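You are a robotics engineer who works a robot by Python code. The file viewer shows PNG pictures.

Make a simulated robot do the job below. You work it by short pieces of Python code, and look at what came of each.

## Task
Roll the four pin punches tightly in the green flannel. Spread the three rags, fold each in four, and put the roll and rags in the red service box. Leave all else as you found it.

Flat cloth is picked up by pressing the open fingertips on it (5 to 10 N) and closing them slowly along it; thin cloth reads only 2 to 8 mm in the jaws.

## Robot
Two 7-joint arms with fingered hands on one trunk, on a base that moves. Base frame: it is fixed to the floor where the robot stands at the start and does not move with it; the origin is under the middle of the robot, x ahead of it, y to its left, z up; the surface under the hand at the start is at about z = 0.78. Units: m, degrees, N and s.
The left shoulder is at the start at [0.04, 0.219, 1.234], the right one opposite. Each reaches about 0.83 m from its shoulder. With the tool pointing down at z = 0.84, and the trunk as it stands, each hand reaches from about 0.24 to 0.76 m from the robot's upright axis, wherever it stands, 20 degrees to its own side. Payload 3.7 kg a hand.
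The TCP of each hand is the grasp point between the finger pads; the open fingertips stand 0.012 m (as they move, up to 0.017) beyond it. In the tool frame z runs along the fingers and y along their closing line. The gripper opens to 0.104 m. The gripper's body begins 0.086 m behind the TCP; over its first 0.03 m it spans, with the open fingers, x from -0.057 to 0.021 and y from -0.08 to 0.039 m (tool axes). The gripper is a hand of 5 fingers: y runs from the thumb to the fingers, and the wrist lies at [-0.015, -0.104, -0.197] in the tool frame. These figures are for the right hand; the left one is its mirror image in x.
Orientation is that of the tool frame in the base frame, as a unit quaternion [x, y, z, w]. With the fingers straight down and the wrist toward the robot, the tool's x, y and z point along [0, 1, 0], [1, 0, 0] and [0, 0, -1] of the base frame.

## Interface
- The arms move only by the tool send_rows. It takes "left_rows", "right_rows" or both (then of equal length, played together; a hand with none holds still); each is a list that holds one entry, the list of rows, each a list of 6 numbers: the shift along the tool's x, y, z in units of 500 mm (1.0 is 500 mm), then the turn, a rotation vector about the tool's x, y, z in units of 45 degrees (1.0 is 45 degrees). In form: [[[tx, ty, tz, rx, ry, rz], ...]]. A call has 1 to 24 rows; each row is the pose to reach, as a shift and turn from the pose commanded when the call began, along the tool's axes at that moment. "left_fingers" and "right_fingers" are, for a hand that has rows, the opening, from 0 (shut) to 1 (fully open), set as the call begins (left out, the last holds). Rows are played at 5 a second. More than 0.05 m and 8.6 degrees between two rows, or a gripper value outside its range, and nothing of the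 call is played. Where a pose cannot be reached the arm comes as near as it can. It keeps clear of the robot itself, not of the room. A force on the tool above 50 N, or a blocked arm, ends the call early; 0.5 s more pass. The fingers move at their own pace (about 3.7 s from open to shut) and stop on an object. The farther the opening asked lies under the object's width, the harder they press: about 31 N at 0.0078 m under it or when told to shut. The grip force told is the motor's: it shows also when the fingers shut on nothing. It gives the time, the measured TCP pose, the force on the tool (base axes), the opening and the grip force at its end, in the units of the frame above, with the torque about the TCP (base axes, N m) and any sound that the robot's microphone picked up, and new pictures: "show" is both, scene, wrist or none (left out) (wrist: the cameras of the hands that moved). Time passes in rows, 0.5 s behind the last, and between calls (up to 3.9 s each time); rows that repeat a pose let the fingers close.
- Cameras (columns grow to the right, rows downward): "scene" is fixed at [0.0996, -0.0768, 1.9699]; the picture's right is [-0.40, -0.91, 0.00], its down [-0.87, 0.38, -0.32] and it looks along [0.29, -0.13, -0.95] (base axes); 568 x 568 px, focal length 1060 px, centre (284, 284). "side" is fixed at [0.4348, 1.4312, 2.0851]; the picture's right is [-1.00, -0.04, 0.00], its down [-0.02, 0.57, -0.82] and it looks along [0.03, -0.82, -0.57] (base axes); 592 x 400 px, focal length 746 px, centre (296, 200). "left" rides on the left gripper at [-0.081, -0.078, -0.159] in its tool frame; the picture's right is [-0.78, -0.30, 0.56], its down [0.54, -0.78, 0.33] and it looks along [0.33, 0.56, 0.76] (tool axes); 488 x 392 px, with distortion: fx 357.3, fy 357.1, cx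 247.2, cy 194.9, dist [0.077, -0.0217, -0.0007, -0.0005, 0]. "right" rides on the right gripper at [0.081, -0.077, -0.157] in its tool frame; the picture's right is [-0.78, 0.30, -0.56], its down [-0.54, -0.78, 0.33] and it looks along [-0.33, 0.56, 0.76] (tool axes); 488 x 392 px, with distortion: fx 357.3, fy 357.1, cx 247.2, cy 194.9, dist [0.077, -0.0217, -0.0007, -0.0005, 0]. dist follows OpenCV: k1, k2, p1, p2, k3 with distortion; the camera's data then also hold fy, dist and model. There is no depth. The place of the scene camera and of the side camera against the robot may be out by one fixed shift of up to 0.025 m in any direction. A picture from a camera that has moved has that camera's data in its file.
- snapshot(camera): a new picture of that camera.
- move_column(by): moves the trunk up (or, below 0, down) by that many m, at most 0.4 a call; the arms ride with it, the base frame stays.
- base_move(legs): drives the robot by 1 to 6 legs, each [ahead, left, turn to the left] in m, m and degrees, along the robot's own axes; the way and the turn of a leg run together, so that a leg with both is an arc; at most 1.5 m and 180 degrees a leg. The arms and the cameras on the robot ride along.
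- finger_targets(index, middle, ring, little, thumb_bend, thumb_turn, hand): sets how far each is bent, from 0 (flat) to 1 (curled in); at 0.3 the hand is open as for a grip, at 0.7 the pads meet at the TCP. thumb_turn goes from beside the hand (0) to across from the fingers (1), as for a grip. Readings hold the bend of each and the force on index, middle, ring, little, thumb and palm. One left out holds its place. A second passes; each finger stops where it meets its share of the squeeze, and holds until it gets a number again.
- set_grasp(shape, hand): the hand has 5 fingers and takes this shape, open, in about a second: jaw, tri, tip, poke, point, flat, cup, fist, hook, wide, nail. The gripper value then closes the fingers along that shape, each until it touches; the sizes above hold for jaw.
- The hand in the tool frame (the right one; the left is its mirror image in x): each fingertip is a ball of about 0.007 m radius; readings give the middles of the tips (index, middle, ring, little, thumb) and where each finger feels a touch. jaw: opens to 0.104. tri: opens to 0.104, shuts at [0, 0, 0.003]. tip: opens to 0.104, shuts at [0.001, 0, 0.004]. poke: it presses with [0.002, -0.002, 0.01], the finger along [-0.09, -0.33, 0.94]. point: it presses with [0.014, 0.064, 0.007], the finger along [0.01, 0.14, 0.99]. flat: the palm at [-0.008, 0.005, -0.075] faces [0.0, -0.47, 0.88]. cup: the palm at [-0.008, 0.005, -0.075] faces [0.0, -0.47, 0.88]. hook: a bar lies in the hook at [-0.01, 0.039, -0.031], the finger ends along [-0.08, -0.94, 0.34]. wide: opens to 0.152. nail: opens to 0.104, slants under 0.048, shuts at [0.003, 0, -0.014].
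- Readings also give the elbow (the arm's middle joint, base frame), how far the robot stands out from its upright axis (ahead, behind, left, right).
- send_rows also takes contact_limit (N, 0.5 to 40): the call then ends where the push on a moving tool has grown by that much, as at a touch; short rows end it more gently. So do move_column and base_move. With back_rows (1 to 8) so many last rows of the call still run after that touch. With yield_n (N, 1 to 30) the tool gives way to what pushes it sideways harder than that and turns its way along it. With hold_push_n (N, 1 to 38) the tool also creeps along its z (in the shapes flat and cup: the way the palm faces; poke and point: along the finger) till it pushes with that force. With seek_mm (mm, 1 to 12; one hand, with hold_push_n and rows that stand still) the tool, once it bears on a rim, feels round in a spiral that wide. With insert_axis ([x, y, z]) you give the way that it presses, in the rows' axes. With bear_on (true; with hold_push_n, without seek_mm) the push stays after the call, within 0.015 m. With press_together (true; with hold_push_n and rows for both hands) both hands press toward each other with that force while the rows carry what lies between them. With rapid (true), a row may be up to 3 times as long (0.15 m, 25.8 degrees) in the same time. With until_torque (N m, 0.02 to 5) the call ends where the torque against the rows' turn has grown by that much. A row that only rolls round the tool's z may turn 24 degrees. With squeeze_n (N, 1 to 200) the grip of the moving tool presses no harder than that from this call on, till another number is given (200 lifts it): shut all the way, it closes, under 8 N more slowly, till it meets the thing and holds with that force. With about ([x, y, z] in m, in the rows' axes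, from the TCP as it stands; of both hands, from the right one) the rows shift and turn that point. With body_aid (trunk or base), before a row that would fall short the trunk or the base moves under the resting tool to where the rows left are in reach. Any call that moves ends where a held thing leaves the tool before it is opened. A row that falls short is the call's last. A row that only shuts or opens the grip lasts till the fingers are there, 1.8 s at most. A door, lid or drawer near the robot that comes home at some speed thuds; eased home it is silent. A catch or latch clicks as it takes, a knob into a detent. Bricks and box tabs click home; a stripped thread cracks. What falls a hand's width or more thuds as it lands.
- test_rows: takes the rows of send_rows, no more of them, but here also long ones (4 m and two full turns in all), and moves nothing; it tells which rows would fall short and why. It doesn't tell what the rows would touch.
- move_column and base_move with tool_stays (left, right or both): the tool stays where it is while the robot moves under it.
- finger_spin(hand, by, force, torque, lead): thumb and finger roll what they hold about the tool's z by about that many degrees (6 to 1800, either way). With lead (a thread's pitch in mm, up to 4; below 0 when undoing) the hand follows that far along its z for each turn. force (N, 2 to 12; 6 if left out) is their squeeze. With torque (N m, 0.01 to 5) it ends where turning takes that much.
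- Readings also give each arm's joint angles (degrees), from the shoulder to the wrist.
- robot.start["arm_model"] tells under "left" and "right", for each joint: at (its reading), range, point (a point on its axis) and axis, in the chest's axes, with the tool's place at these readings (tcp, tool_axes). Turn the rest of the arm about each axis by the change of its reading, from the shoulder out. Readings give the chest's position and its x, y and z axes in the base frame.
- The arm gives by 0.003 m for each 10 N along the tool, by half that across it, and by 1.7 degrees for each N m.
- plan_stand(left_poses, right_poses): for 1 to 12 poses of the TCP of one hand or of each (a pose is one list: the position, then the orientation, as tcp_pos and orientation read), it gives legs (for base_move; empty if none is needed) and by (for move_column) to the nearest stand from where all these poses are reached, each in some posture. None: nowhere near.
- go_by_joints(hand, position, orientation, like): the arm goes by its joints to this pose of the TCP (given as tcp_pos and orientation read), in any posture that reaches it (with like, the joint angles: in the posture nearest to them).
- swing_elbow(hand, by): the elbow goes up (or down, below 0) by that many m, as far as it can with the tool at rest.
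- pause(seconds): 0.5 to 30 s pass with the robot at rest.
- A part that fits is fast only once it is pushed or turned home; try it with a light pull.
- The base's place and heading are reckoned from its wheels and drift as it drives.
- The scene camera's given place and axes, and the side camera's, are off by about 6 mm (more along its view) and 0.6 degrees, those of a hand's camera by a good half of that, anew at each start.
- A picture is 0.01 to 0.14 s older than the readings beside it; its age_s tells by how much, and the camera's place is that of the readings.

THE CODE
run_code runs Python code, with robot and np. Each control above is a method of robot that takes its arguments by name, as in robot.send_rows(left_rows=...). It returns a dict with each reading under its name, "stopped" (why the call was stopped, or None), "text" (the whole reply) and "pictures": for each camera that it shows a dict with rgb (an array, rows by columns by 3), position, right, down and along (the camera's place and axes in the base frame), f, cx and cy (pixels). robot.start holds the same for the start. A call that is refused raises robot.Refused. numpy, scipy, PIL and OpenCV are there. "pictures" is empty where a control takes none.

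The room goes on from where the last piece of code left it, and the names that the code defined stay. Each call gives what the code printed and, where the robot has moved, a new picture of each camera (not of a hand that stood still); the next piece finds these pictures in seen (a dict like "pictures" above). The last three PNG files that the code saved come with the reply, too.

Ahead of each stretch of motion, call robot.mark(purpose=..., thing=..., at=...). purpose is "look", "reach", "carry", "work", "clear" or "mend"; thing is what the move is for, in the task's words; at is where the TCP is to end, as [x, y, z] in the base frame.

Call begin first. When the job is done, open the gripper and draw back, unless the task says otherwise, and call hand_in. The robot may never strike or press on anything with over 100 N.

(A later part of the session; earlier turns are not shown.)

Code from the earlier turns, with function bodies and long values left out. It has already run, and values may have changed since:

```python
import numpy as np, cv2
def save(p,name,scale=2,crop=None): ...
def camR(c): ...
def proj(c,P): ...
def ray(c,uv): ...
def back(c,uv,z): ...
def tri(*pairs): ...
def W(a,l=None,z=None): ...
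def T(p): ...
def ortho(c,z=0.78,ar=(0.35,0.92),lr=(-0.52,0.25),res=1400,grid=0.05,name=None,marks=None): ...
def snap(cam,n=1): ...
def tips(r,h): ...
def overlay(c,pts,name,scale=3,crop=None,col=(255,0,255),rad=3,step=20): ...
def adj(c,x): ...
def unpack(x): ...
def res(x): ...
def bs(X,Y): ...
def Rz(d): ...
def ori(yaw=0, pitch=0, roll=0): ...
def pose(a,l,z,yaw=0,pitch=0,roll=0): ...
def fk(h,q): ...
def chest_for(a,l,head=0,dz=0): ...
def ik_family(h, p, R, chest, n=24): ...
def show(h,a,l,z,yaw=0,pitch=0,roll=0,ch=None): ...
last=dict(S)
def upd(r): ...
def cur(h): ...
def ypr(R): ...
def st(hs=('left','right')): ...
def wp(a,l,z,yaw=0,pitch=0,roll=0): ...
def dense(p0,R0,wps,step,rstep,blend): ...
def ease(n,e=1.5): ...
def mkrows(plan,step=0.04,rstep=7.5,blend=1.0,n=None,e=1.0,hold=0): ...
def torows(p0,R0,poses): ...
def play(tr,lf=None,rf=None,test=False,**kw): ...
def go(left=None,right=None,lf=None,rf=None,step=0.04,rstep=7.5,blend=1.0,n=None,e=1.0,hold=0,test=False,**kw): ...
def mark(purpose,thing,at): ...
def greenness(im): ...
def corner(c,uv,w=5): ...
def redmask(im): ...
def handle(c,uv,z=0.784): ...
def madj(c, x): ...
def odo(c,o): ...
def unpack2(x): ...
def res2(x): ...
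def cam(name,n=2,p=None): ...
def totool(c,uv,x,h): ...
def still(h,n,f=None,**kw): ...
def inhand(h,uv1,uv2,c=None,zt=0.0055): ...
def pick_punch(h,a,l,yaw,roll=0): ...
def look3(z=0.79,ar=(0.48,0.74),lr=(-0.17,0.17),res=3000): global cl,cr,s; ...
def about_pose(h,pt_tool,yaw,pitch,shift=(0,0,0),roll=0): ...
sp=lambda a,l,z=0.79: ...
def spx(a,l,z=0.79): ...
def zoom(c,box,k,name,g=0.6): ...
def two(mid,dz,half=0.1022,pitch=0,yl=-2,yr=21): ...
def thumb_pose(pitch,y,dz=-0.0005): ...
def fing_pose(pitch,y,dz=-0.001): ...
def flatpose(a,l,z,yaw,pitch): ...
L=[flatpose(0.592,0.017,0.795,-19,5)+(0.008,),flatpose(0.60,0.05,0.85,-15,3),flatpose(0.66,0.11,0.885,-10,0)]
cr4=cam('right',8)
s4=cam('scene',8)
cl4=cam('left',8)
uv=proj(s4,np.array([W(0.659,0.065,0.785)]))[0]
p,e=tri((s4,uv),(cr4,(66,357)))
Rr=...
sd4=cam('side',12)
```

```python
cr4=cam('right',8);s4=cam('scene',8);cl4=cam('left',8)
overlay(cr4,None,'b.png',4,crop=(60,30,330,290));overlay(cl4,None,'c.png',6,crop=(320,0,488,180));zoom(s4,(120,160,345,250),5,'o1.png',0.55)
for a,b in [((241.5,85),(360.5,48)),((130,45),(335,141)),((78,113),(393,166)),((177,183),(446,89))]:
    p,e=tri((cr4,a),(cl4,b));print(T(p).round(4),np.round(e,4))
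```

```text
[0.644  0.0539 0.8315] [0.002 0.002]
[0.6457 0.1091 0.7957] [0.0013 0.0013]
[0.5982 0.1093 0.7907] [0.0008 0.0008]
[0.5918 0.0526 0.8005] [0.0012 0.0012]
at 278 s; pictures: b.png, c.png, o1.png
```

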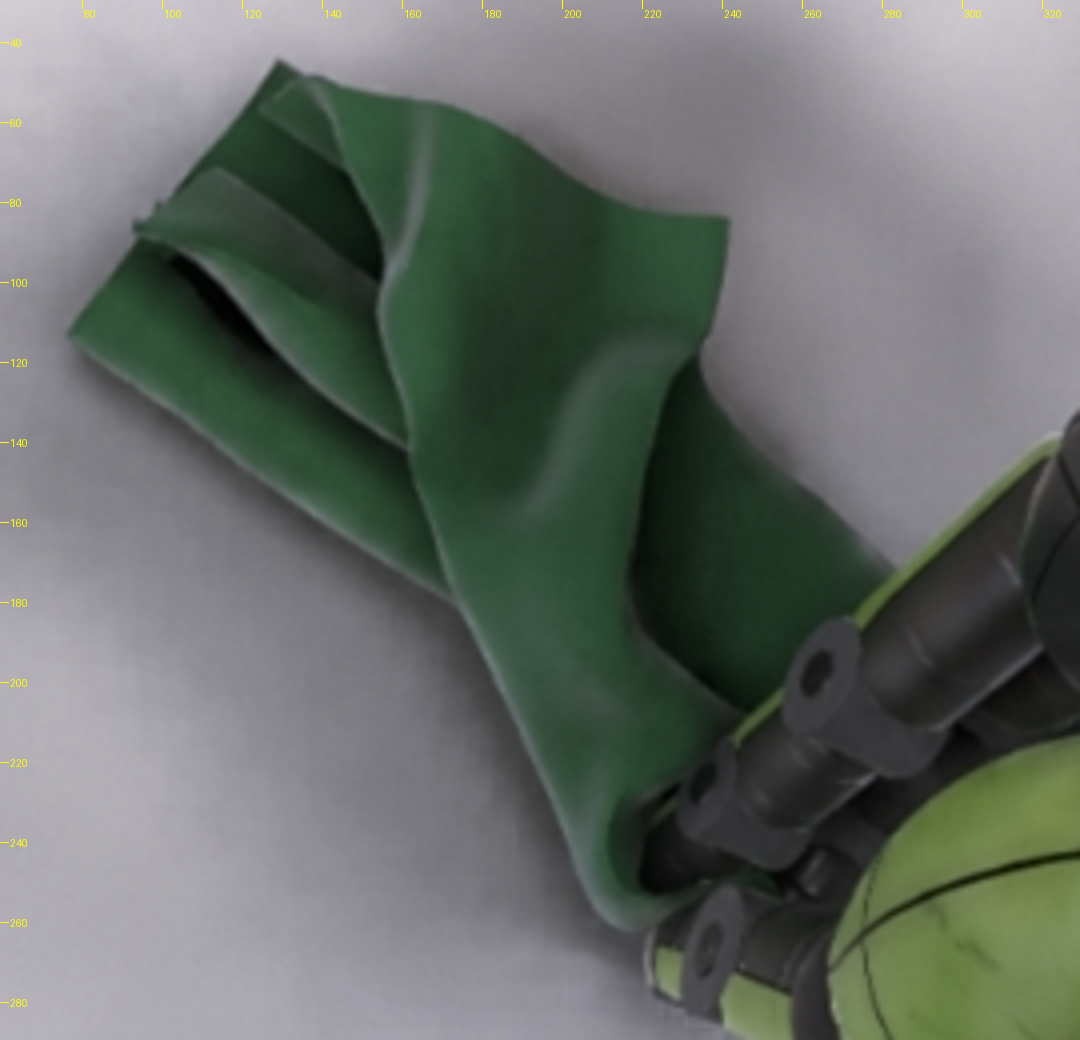

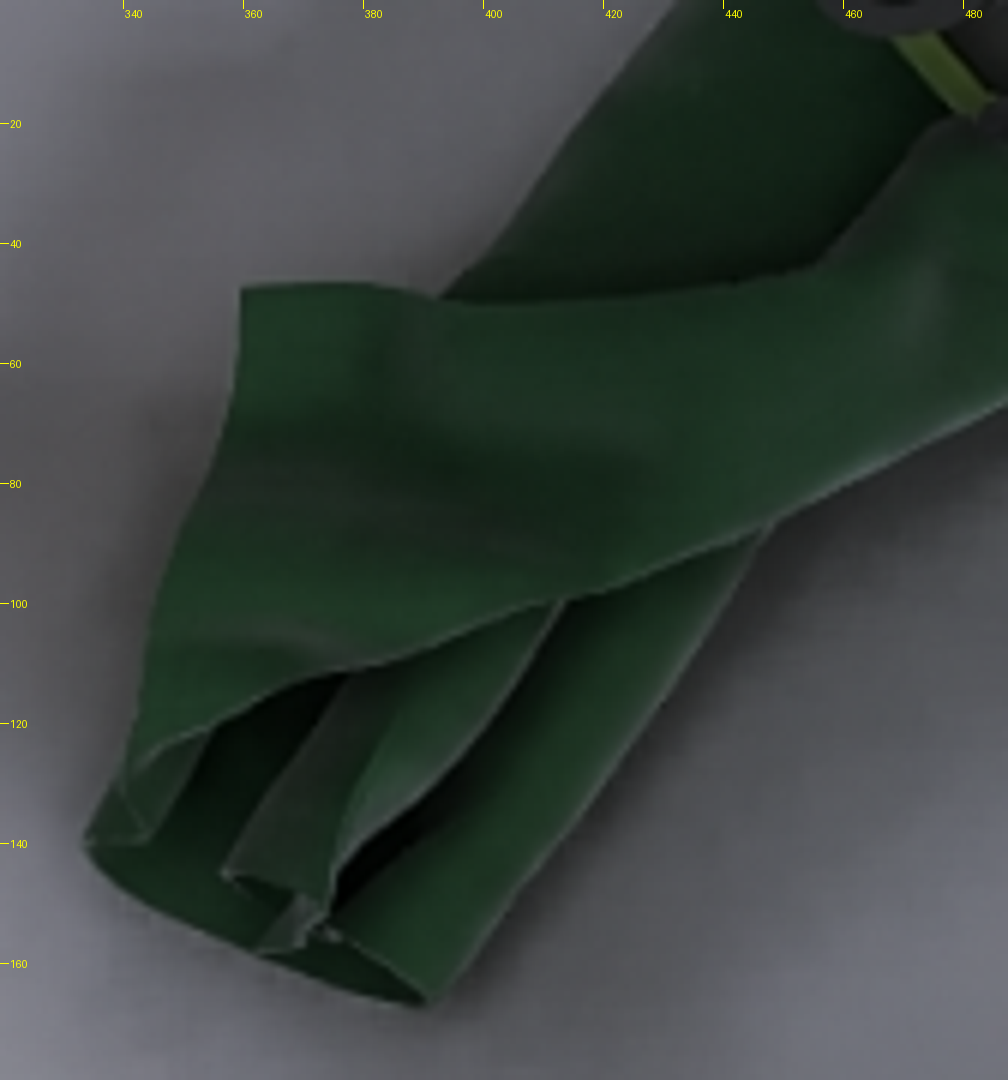

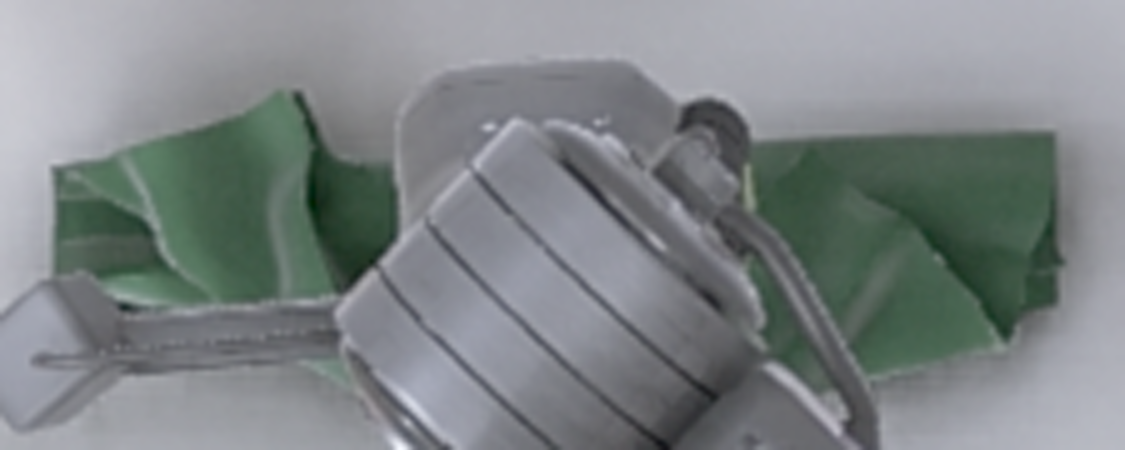

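```python
mark('clear','green flannel',[0.574,0.004,0.82])
r=go(right=wp(0.574,0.004,0.803,0,-10),rf=0.2,n=2,e=0)
mark('reach','green flannel',[0.625,-0.09,0.85])
Rr=[wp(0.570,0.002,0.828,2,-8)+(0.015,),wp(0.59,-0.05,0.855,22,-4),wp(0.622,-0.095,0.85,42,0)]
L=[wp(0.61,0.17,0.88,-34,0),wp(0.632,0.075,0.868,-40,-10)]
go(left=L,right=Rr,test=True)
r=go(left=L,right=Rr,lf=0.42,rf=0.4,step=0.025);st()
look3(0.80,(0.50,0.76),(-0.17,0.17),3000)
```

```text
['every row is in reach', 'left fingertips at the last pose, as now bent (base frame): [[0.641, -0.201, 0.855], [0.657, -0.193, 0.853], [0.671, -0.187, 0.857], [0.686, -0.179, 0.877], [0.59, -0.097, 0.877]]', 'right fingertips at the last pose, as now bent (base frame): [[0.565, -0.293, 0.846], [0.571, -0.309, 0.846], [0.578, -0.325, 0.849], [0.585, -0.337, 0.862], [0.532, -0.313, 0.847]]']
left tcp [0.632  0.0752 0.8671] ypr [-40.1 -10.1   0. ] F [-0.3 -0.4  0.1] w 0.0434 gf 0.0 ff [0.0, 0.0, 0.1, 0.0, 0.1, 0.0] elbow [0.439 0.383 1.055] q [63.1, 20.5, -72.2, 89.7, 53.8, -72.2, 24.3]
right tcp [ 0.6228 -0.0962  0.8493] ypr [42.1 -0.   0.3] F [ 0.   0.5 -0.2] w 0.0406 gf 0.1 ff [0.0, 0.0, 0.0, 0.0, 0.0, 0.0] elbow [ 0.314 -0.326  0.966] q [29.4, 35.8, -30.5, 103.7, 51.2, -72.3, -6.9]
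   t 282.9 stopped None
at 283 s; pictures: scene, right, left, side, c.png, b.png, o1.png
```

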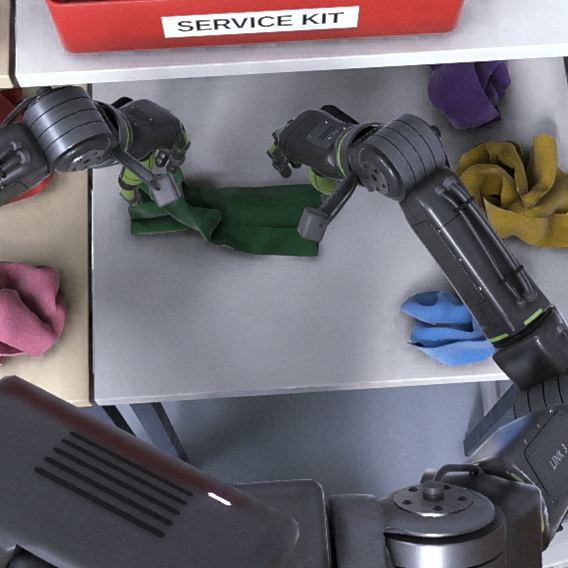

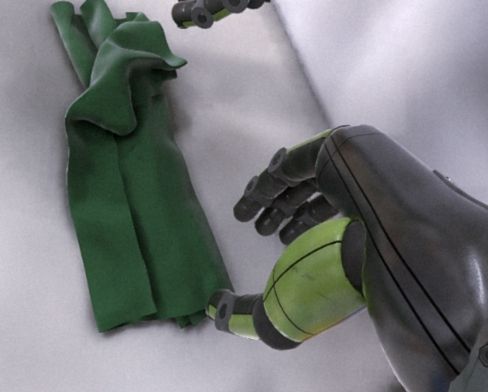

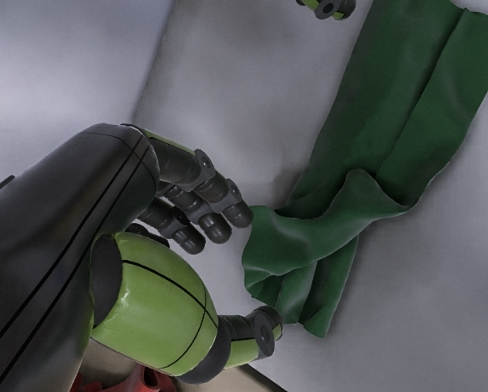

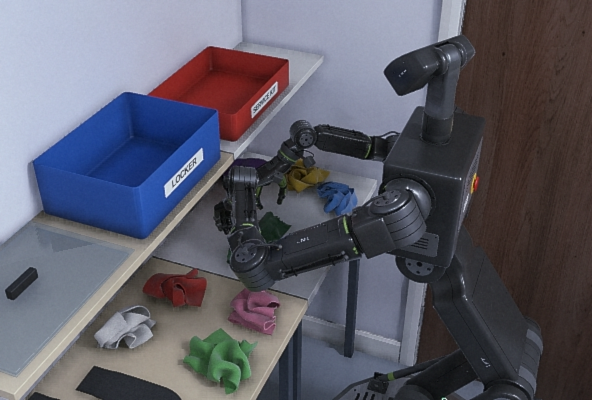

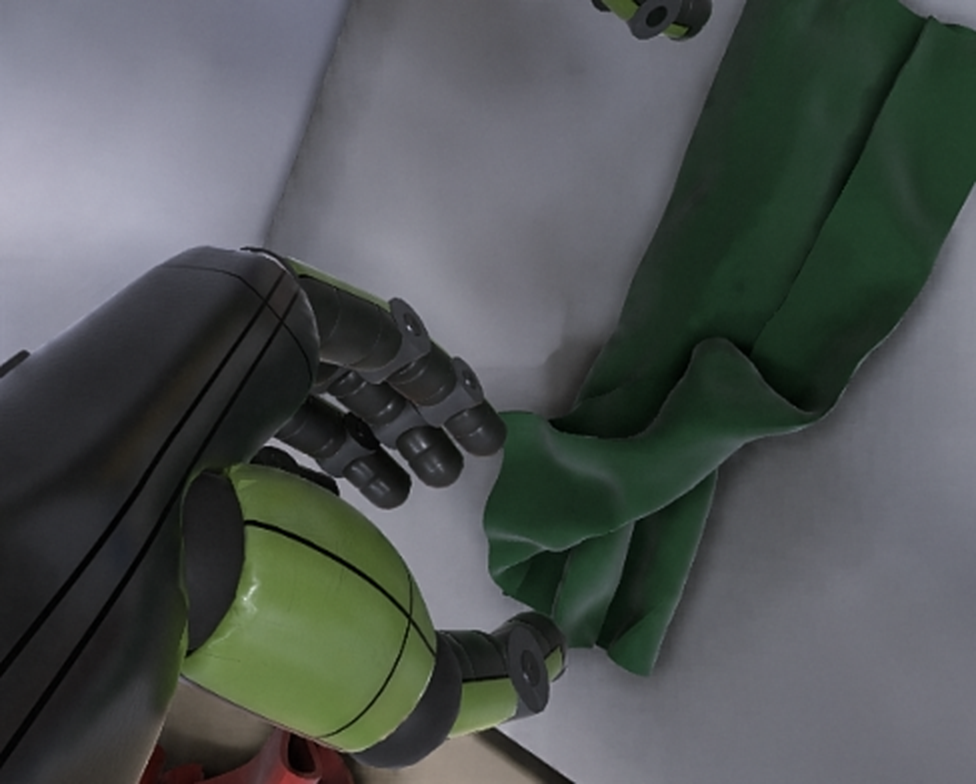

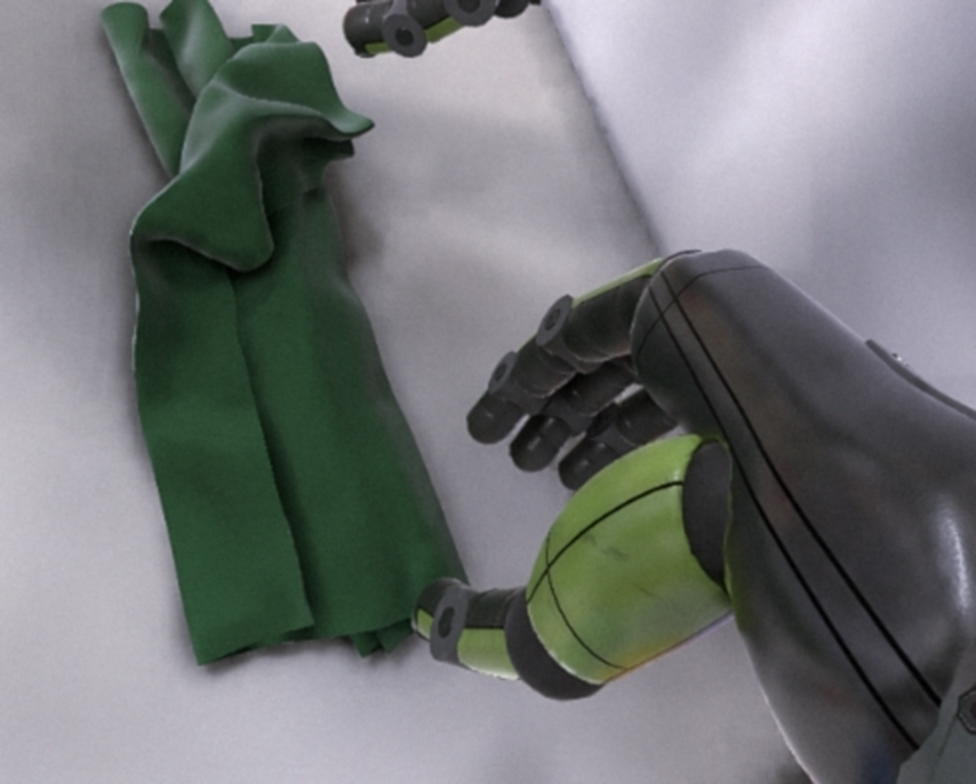

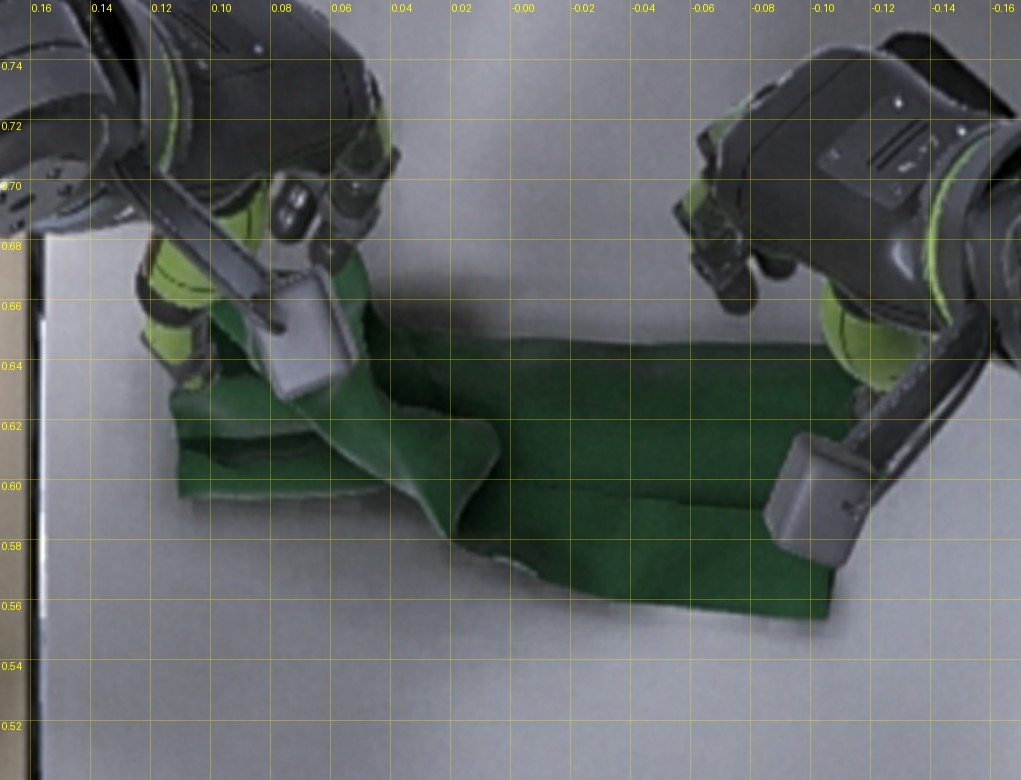

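```python
cr4=cam('right',8);s4=cam('scene',8);cl4=cam('left',8)
overlay(cr4,None,'b.png',6,crop=(40,0,220,160));overlay(cl4,tips(last,'left'),'c.png',5,crop=(220,150,430,350))
uv=proj(s4,np.array([W(0.677,0.052,0.80)]))[0]
p,e=tri((cr4,(186.5,62)),(s4,uv));print(T(p).round(4),np.round(e,4),proj(cl4,np.array([p])))
p,e=tri((cr4,(186.5,62)),(cl4,(252,206)));print(T(p).round(4),np.round(e,4))
p,e=tri((cr4,(128,134)),(cl4,(356,169)));print(T(p).round(4),np.round(e,4))
p,e=tri((cr4,(66,115)),(cl4,(410,208)));print(T(p).round(4),np.round(e,4))
print(T(tips(last,'left').T).T.round(4))
```

```text
[0.6718 0.0511 0.8111] [0.0002 0.0002] [[251.4644 211.9926]]
[0.6686 0.0471 0.8168] [0.001 0.001]
[0.6118 0.0021 0.8035] [0.0023 0.0023]
[0.5759 0.0163 0.808 ] [0.0001 0.0001]
[[0.6493 0.0524 0.8584]
 [0.6596 0.066  0.8584]
 [0.671  0.0773 0.8611]
 [0.6828 0.0865 0.8734]
 [0.6099 0.0939 0.869 ]]
at 283 s; pictures: b.png, c.png
```

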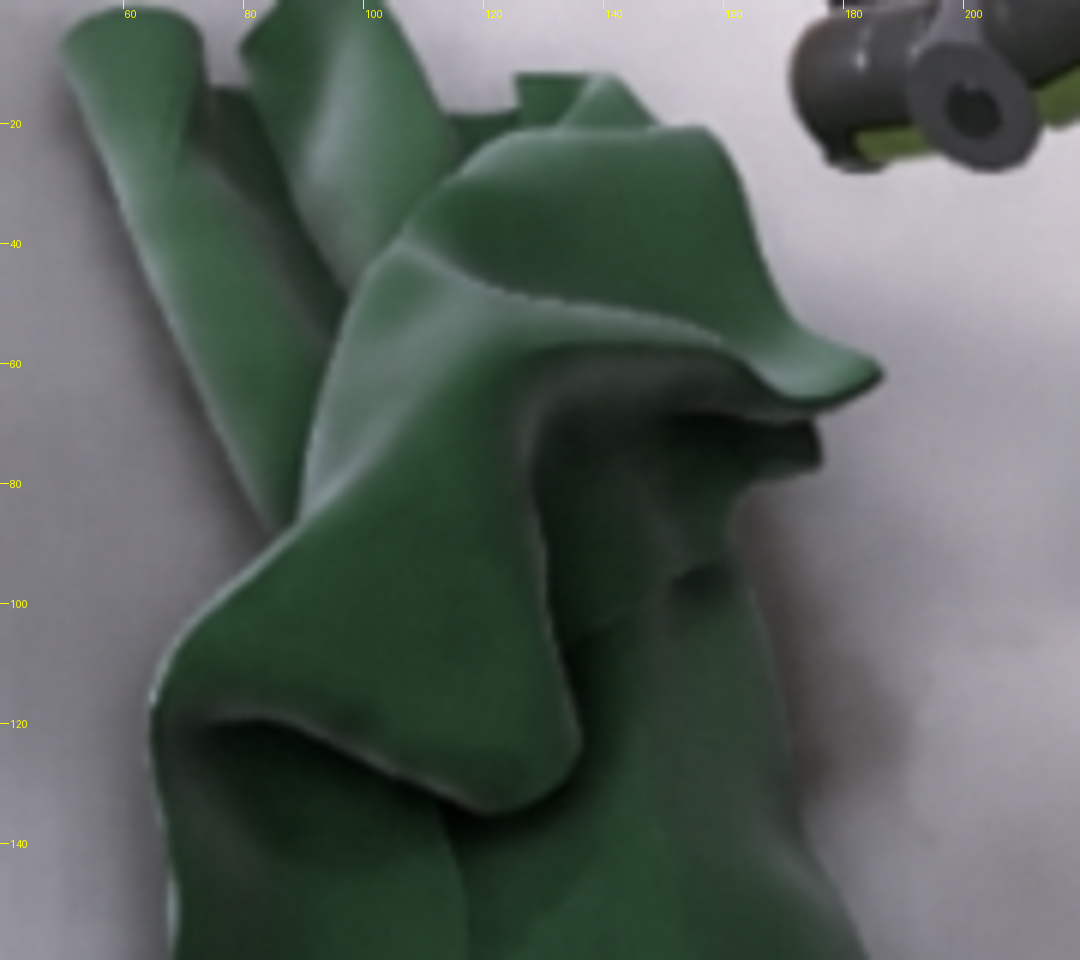

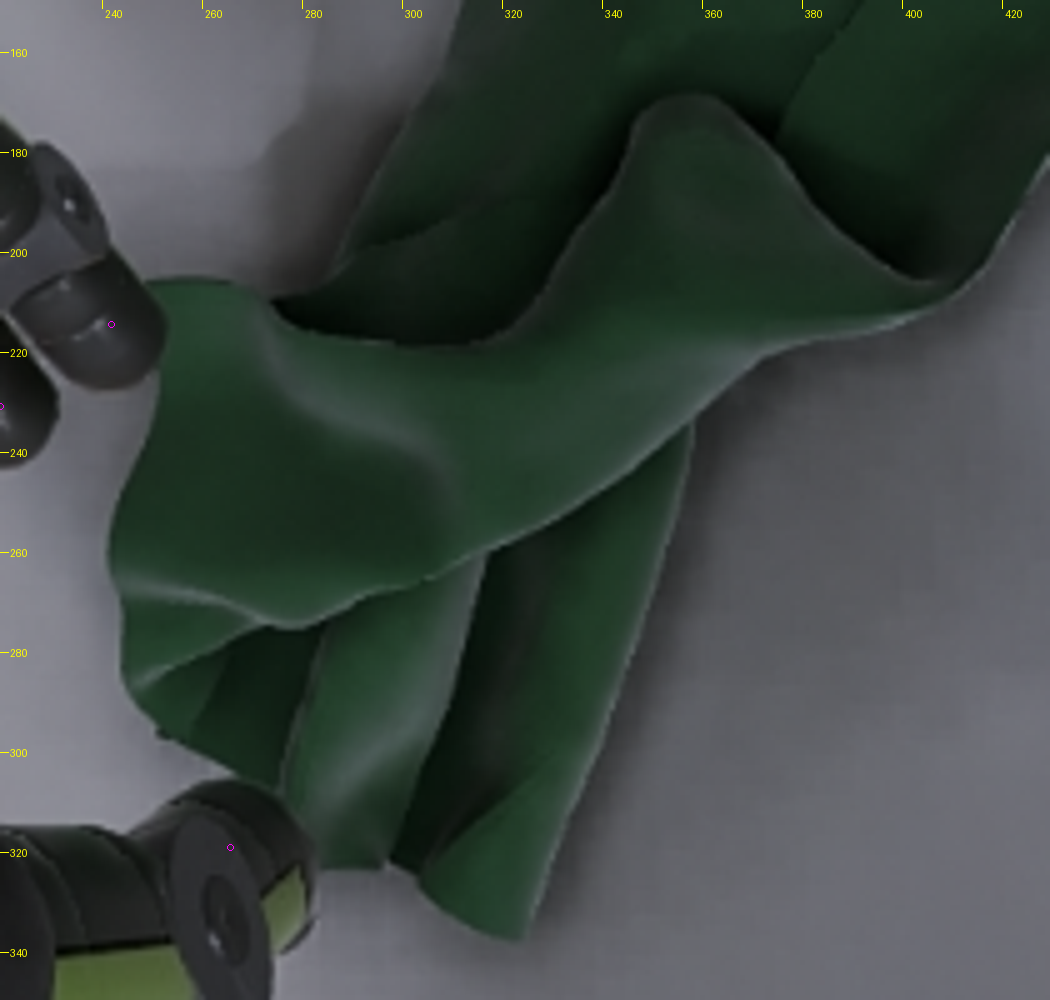

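```python
mark('reach','green flannel',[0.660,0.058,0.816])
L=[wp(0.664,0.056,0.845,-28,-20),wp(0.663,0.056,0.8175,-26,-25)+(0.012,)]
go(left=L,test=True)
r=go(left=L,right=wp(0.61,-0.125,0.855,35,0),step=0.02);st()
print(T(tips(last,'left').T).T.round(4))
cr4=cam('right',4);cl4=cam('left',4)
overlay(cr4,None,'b.png',4,crop=(40,0,300,230));overlay(cl4,tips(last,'left'),'c.png',4,crop=(180,150,430,380))
```

```text
['every row is in reach', 'left fingertips at the last pose, as now bent (base frame): [[0.654, -0.2, 0.802], [0.666, -0.187, 0.803], [0.679, -0.178, 0.805], [0.694, -0.173, 0.816], [0.622, -0.158, 0.828]]']
left tcp [0.6624 0.0555 0.8179] ypr [-26.2 -25.4  -0.1] F [-0.4 -0.8  0.1] w 0.0434 gf 0.1 ff [0.0, 0.0, 0.1, 0.1, 0.0, 0.0] elbow [0.457 0.289 1.06 ] q [65.5, 3.2, -73.4, 57.2, 56.6, -77.9, 24.9]
right tcp [ 0.6097 -0.1248  0.8556] ypr [34.8  0.1 -0.1] F [ 0.2  0.4 -0.5] w 0.0406 gf 0.1 ff [0.1, 0.0, 0.1, 0.0, 0.1, 0.0] elbow [ 0.293 -0.348  0.971] q [25.5, 40.4, -27.8, 109.2, 48.8, -71.9, 0.8]
   t 284.6 stopped None
[[0.6818 0.0389 0.8021]
 [0.6886 0.0546 0.8024]
 [0.6975 0.0681 0.8046]
 [0.7095 0.0785 0.8156]
 [0.6378 0.0675 0.8274]]
at 285 s; pictures: scene, right, left, side, b.png, c.png
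```

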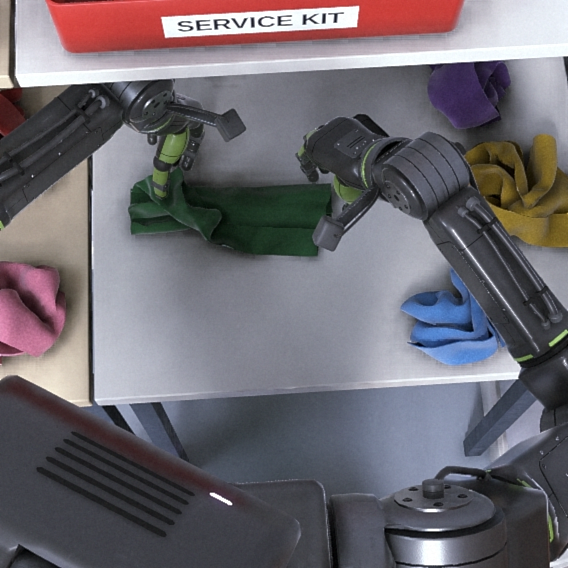

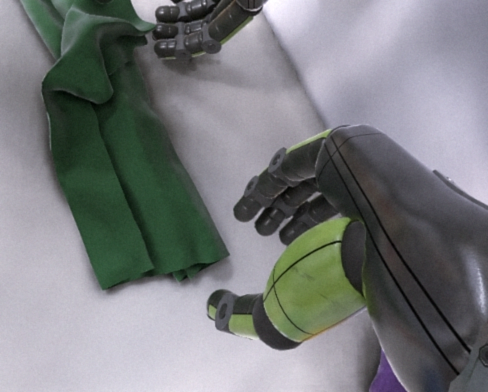

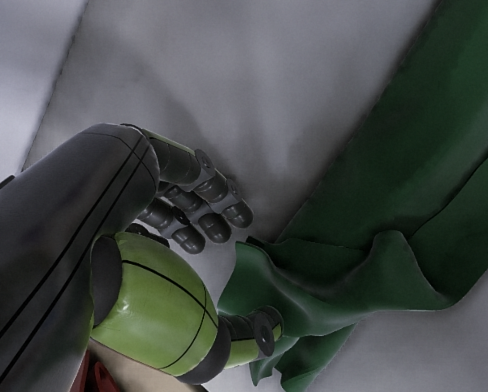

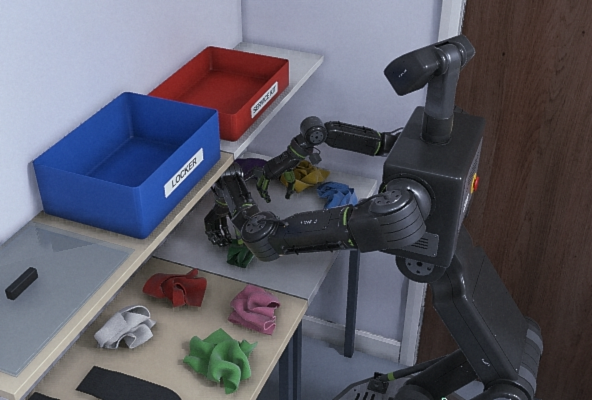

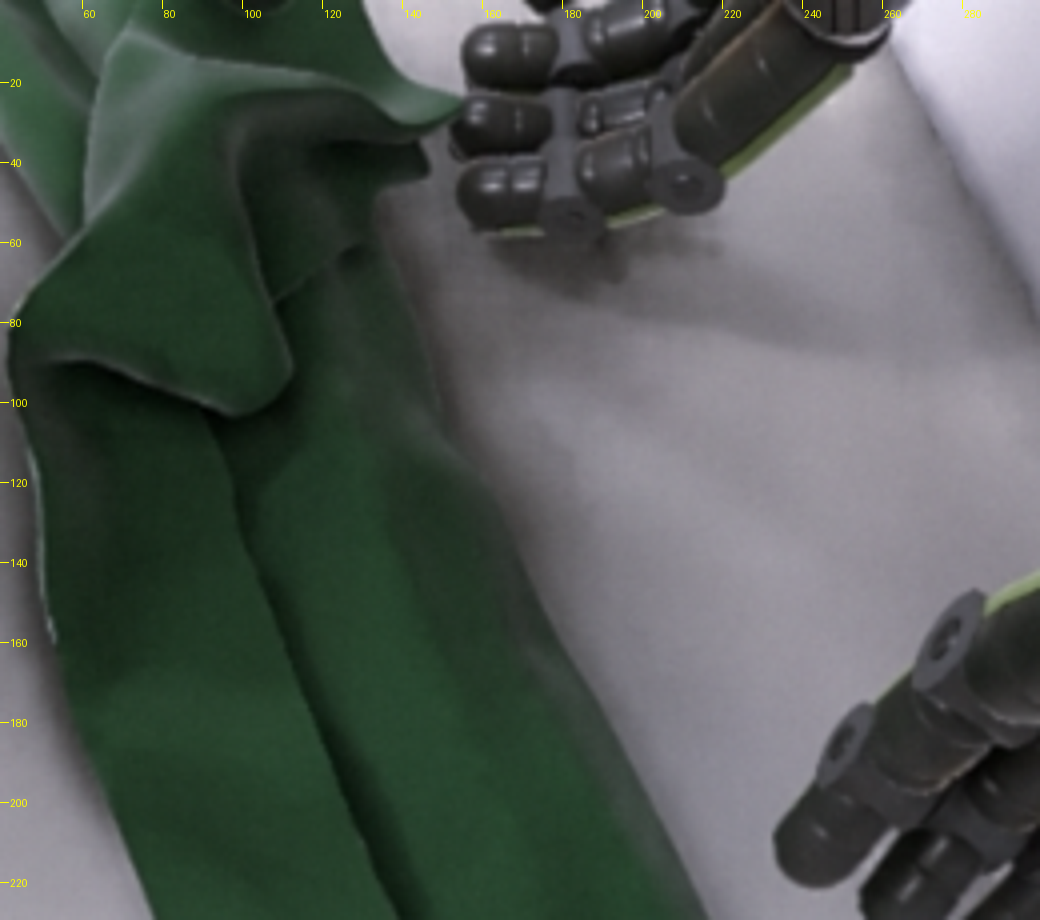

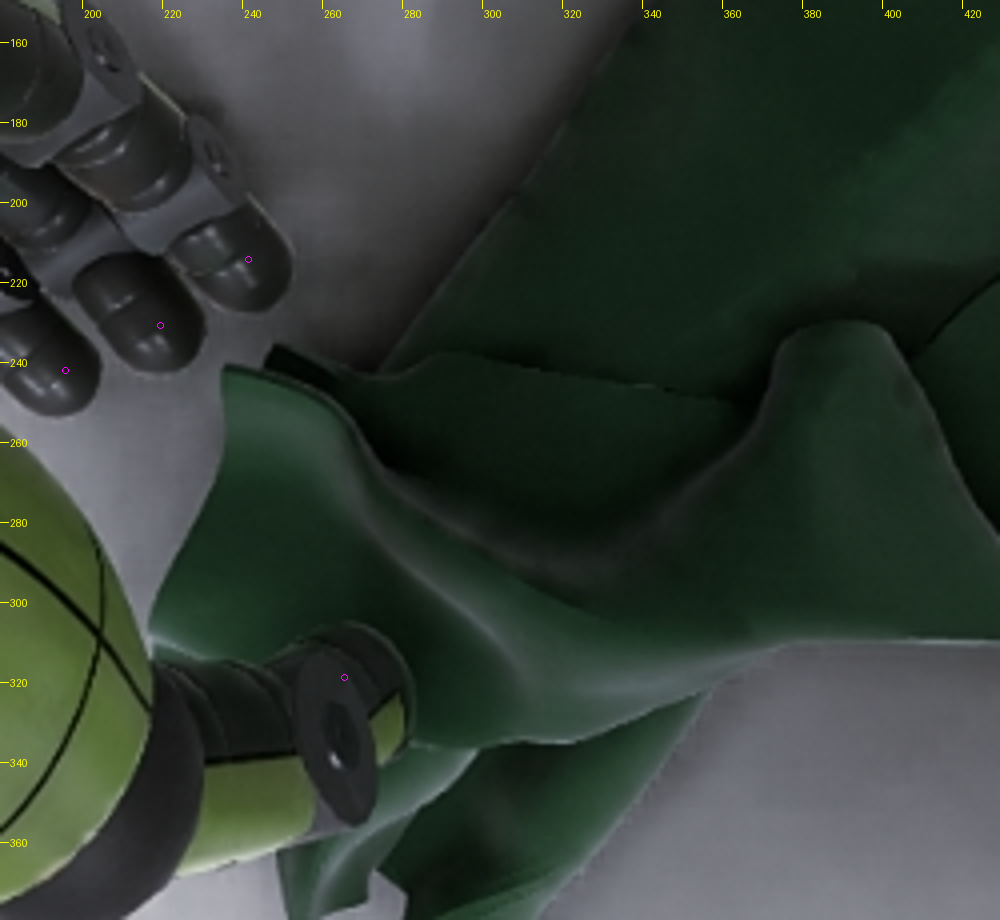

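```python
mark('work','green flannel',[0.562,0.104,0.80])
r=go(left=wp(0.659,0.0575,0.8195,-26,-25),lf=0.0,n=6,hold=3,squeeze_n=18);st('left')
L=[wp(0.650,0.068,0.845,-24,-18),wp(0.622,0.088,0.860,-18,-10),wp(0.590,0.100,0.845,-12,-8)]
r=go(left=L,step=0.014);st('left')
look3(0.80,(0.50,0.76),(-0.17,0.17),3000)
```

```text
left tcp [0.6596 0.0575 0.8198] ypr [-26.  -25.    0.3] F [-0.4 -0.7  0.2] w 0.0 gf 17.7 ff [0.0, 0.0, 0.0, 0.0, 0.0, 0.1] elbow [0.459 0.296 1.062] q [66.0, 4.4, -75.0, 59.5, 57.3, -77.5, 26.5]
   t 288.0 stopped None
left tcp [0.5898 0.101  0.8444] ypr [-11.8  -8.   -0.3] F [-0.1 -0.4  0. ] w 0.0 gf 18.2 ff [0.0, 0.0, 0.0, 0.0, 0.0, 0.1] elbow [0.418 0.408 1.033] q [57.6, 25.3, -75.8, 104.6, 36.1, -82.1, 62.3]
   t 290.3 stopped None
at 290 s; pictures: scene, left, side, c.png, b.png, o1.png
```

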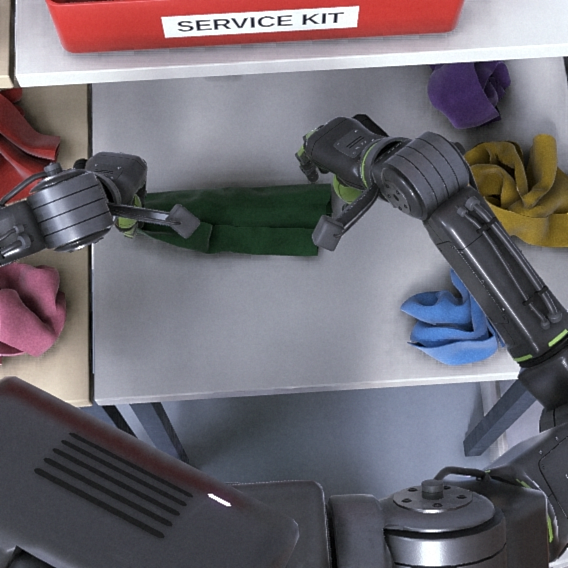

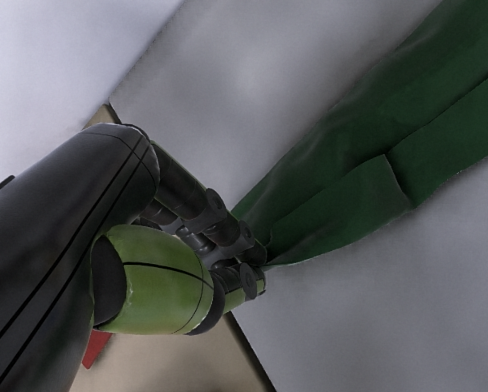

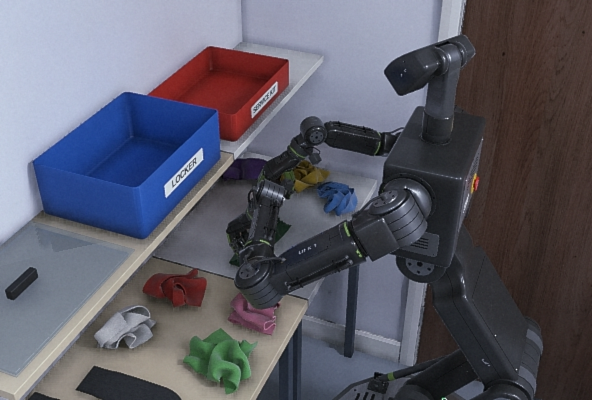

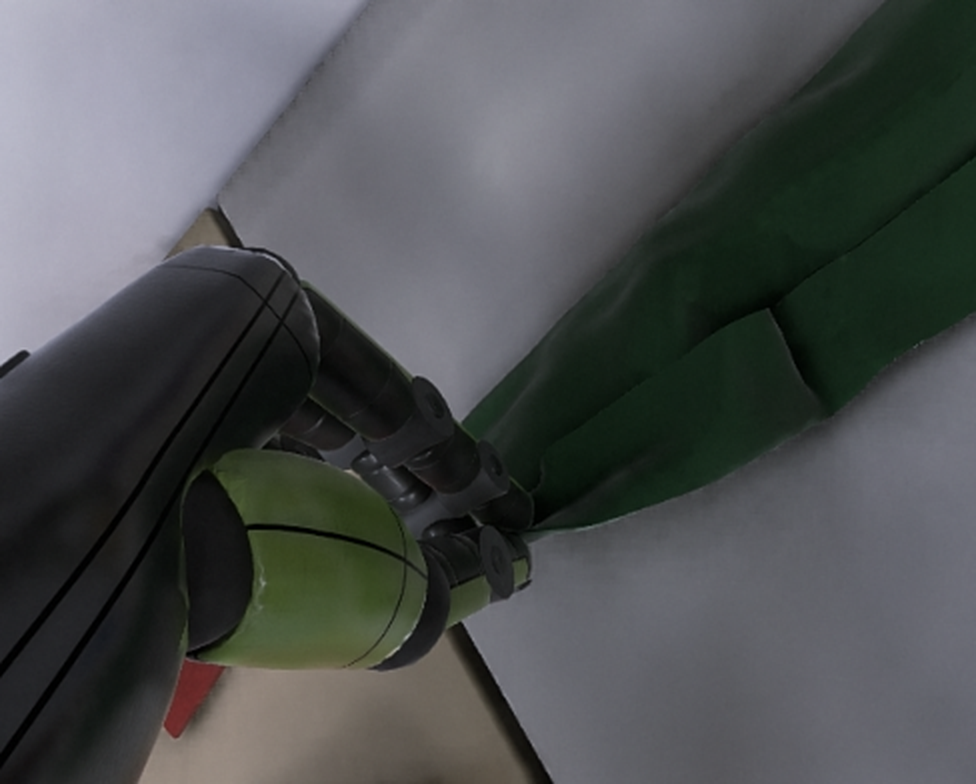

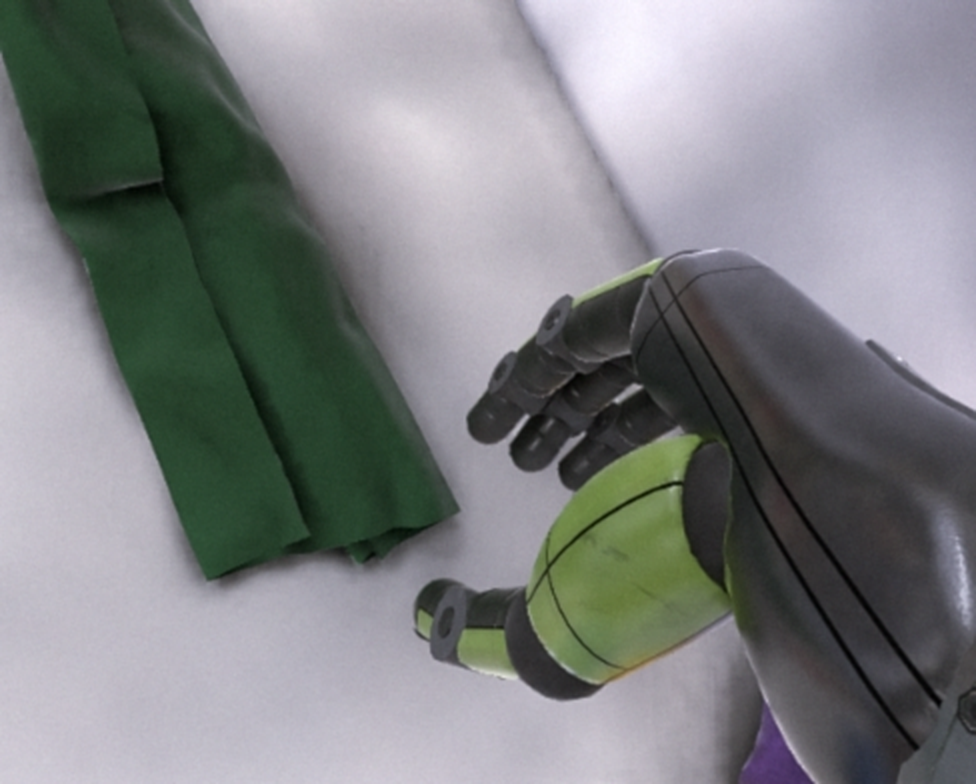

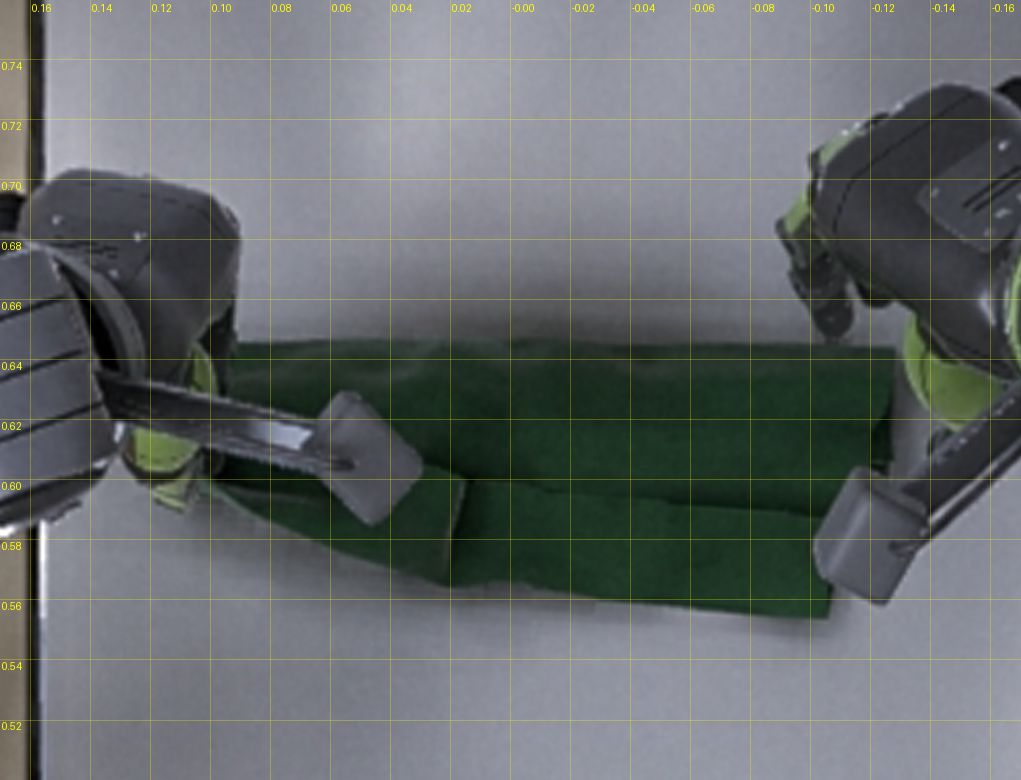

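```python
mark('work','green flannel',[0.568,0.116,0.80])
r=go(left=[wp(0.574,0.112,0.822,-10,-4),wp(0.568,0.117,0.801,-10,0)],step=0.014);st('left')
r=go(left=wp(0.568,0.117,0.803,-10,0),lf=0.16,n=2,e=0)
mark('reach','green flannel',[0.59,-0.097,0.82])
r=go(left=[wp(0.567,0.117,0.826,-10,0),wp(0.59,0.112,0.83,-10,0)],right=[wp(0.595,-0.105,0.84,16,0),wp(0.59,-0.098,0.825,11,0)],lf=0.12,rf=0.12,step=0.02,rstep=6);st()
look3(0.788,(0.50,0.70),(-0.17,0.17),3000)
```

```text
left tcp [0.5675 0.1168 0.801 ] ypr [-10.1   0.1  -0.1] F [ 0.4 -0.4  0.2] w 0.0 gf 17.9 ff [0.0, 0.1, 0.0, 0.0, 0.0, 0.0] elbow [0.383 0.433 1.005] q [49.3, 30.2, -80.1, 111.0, 18.8, -77.2, 70.4]
   t 291.7 stopped None
left tcp [0.5901 0.1119 0.8301] ypr [-10.1  -0.    0. ] F [0.  0.  0.2] w 0.0135 gf 0.0 ff [0.0, 0.0, 0.0, 0.1, 0.0, 0.0] elbow [0.4   0.425 1.02 ] q [53.8, 28.7, -78.2, 109.3, 24.1, -78.7, 68.0]
right tcp [ 0.5895 -0.0974  0.8251] ypr [11.1  0.3  0.2] F [-0.   0.4 -0.4] w 0.0138 gf 0.1 ff [0.1, 0.0, 0.0, 0.0, 0.1, 0.0] elbow [ 0.271 -0.308  0.931] q [18.0, 32.0, -30.3, 115.9, 21.1, -78.6, 29.0]
   t 294.3 stopped None
at 294 s; pictures: scene, right, left, side, c.png, b.png, o1.png
```

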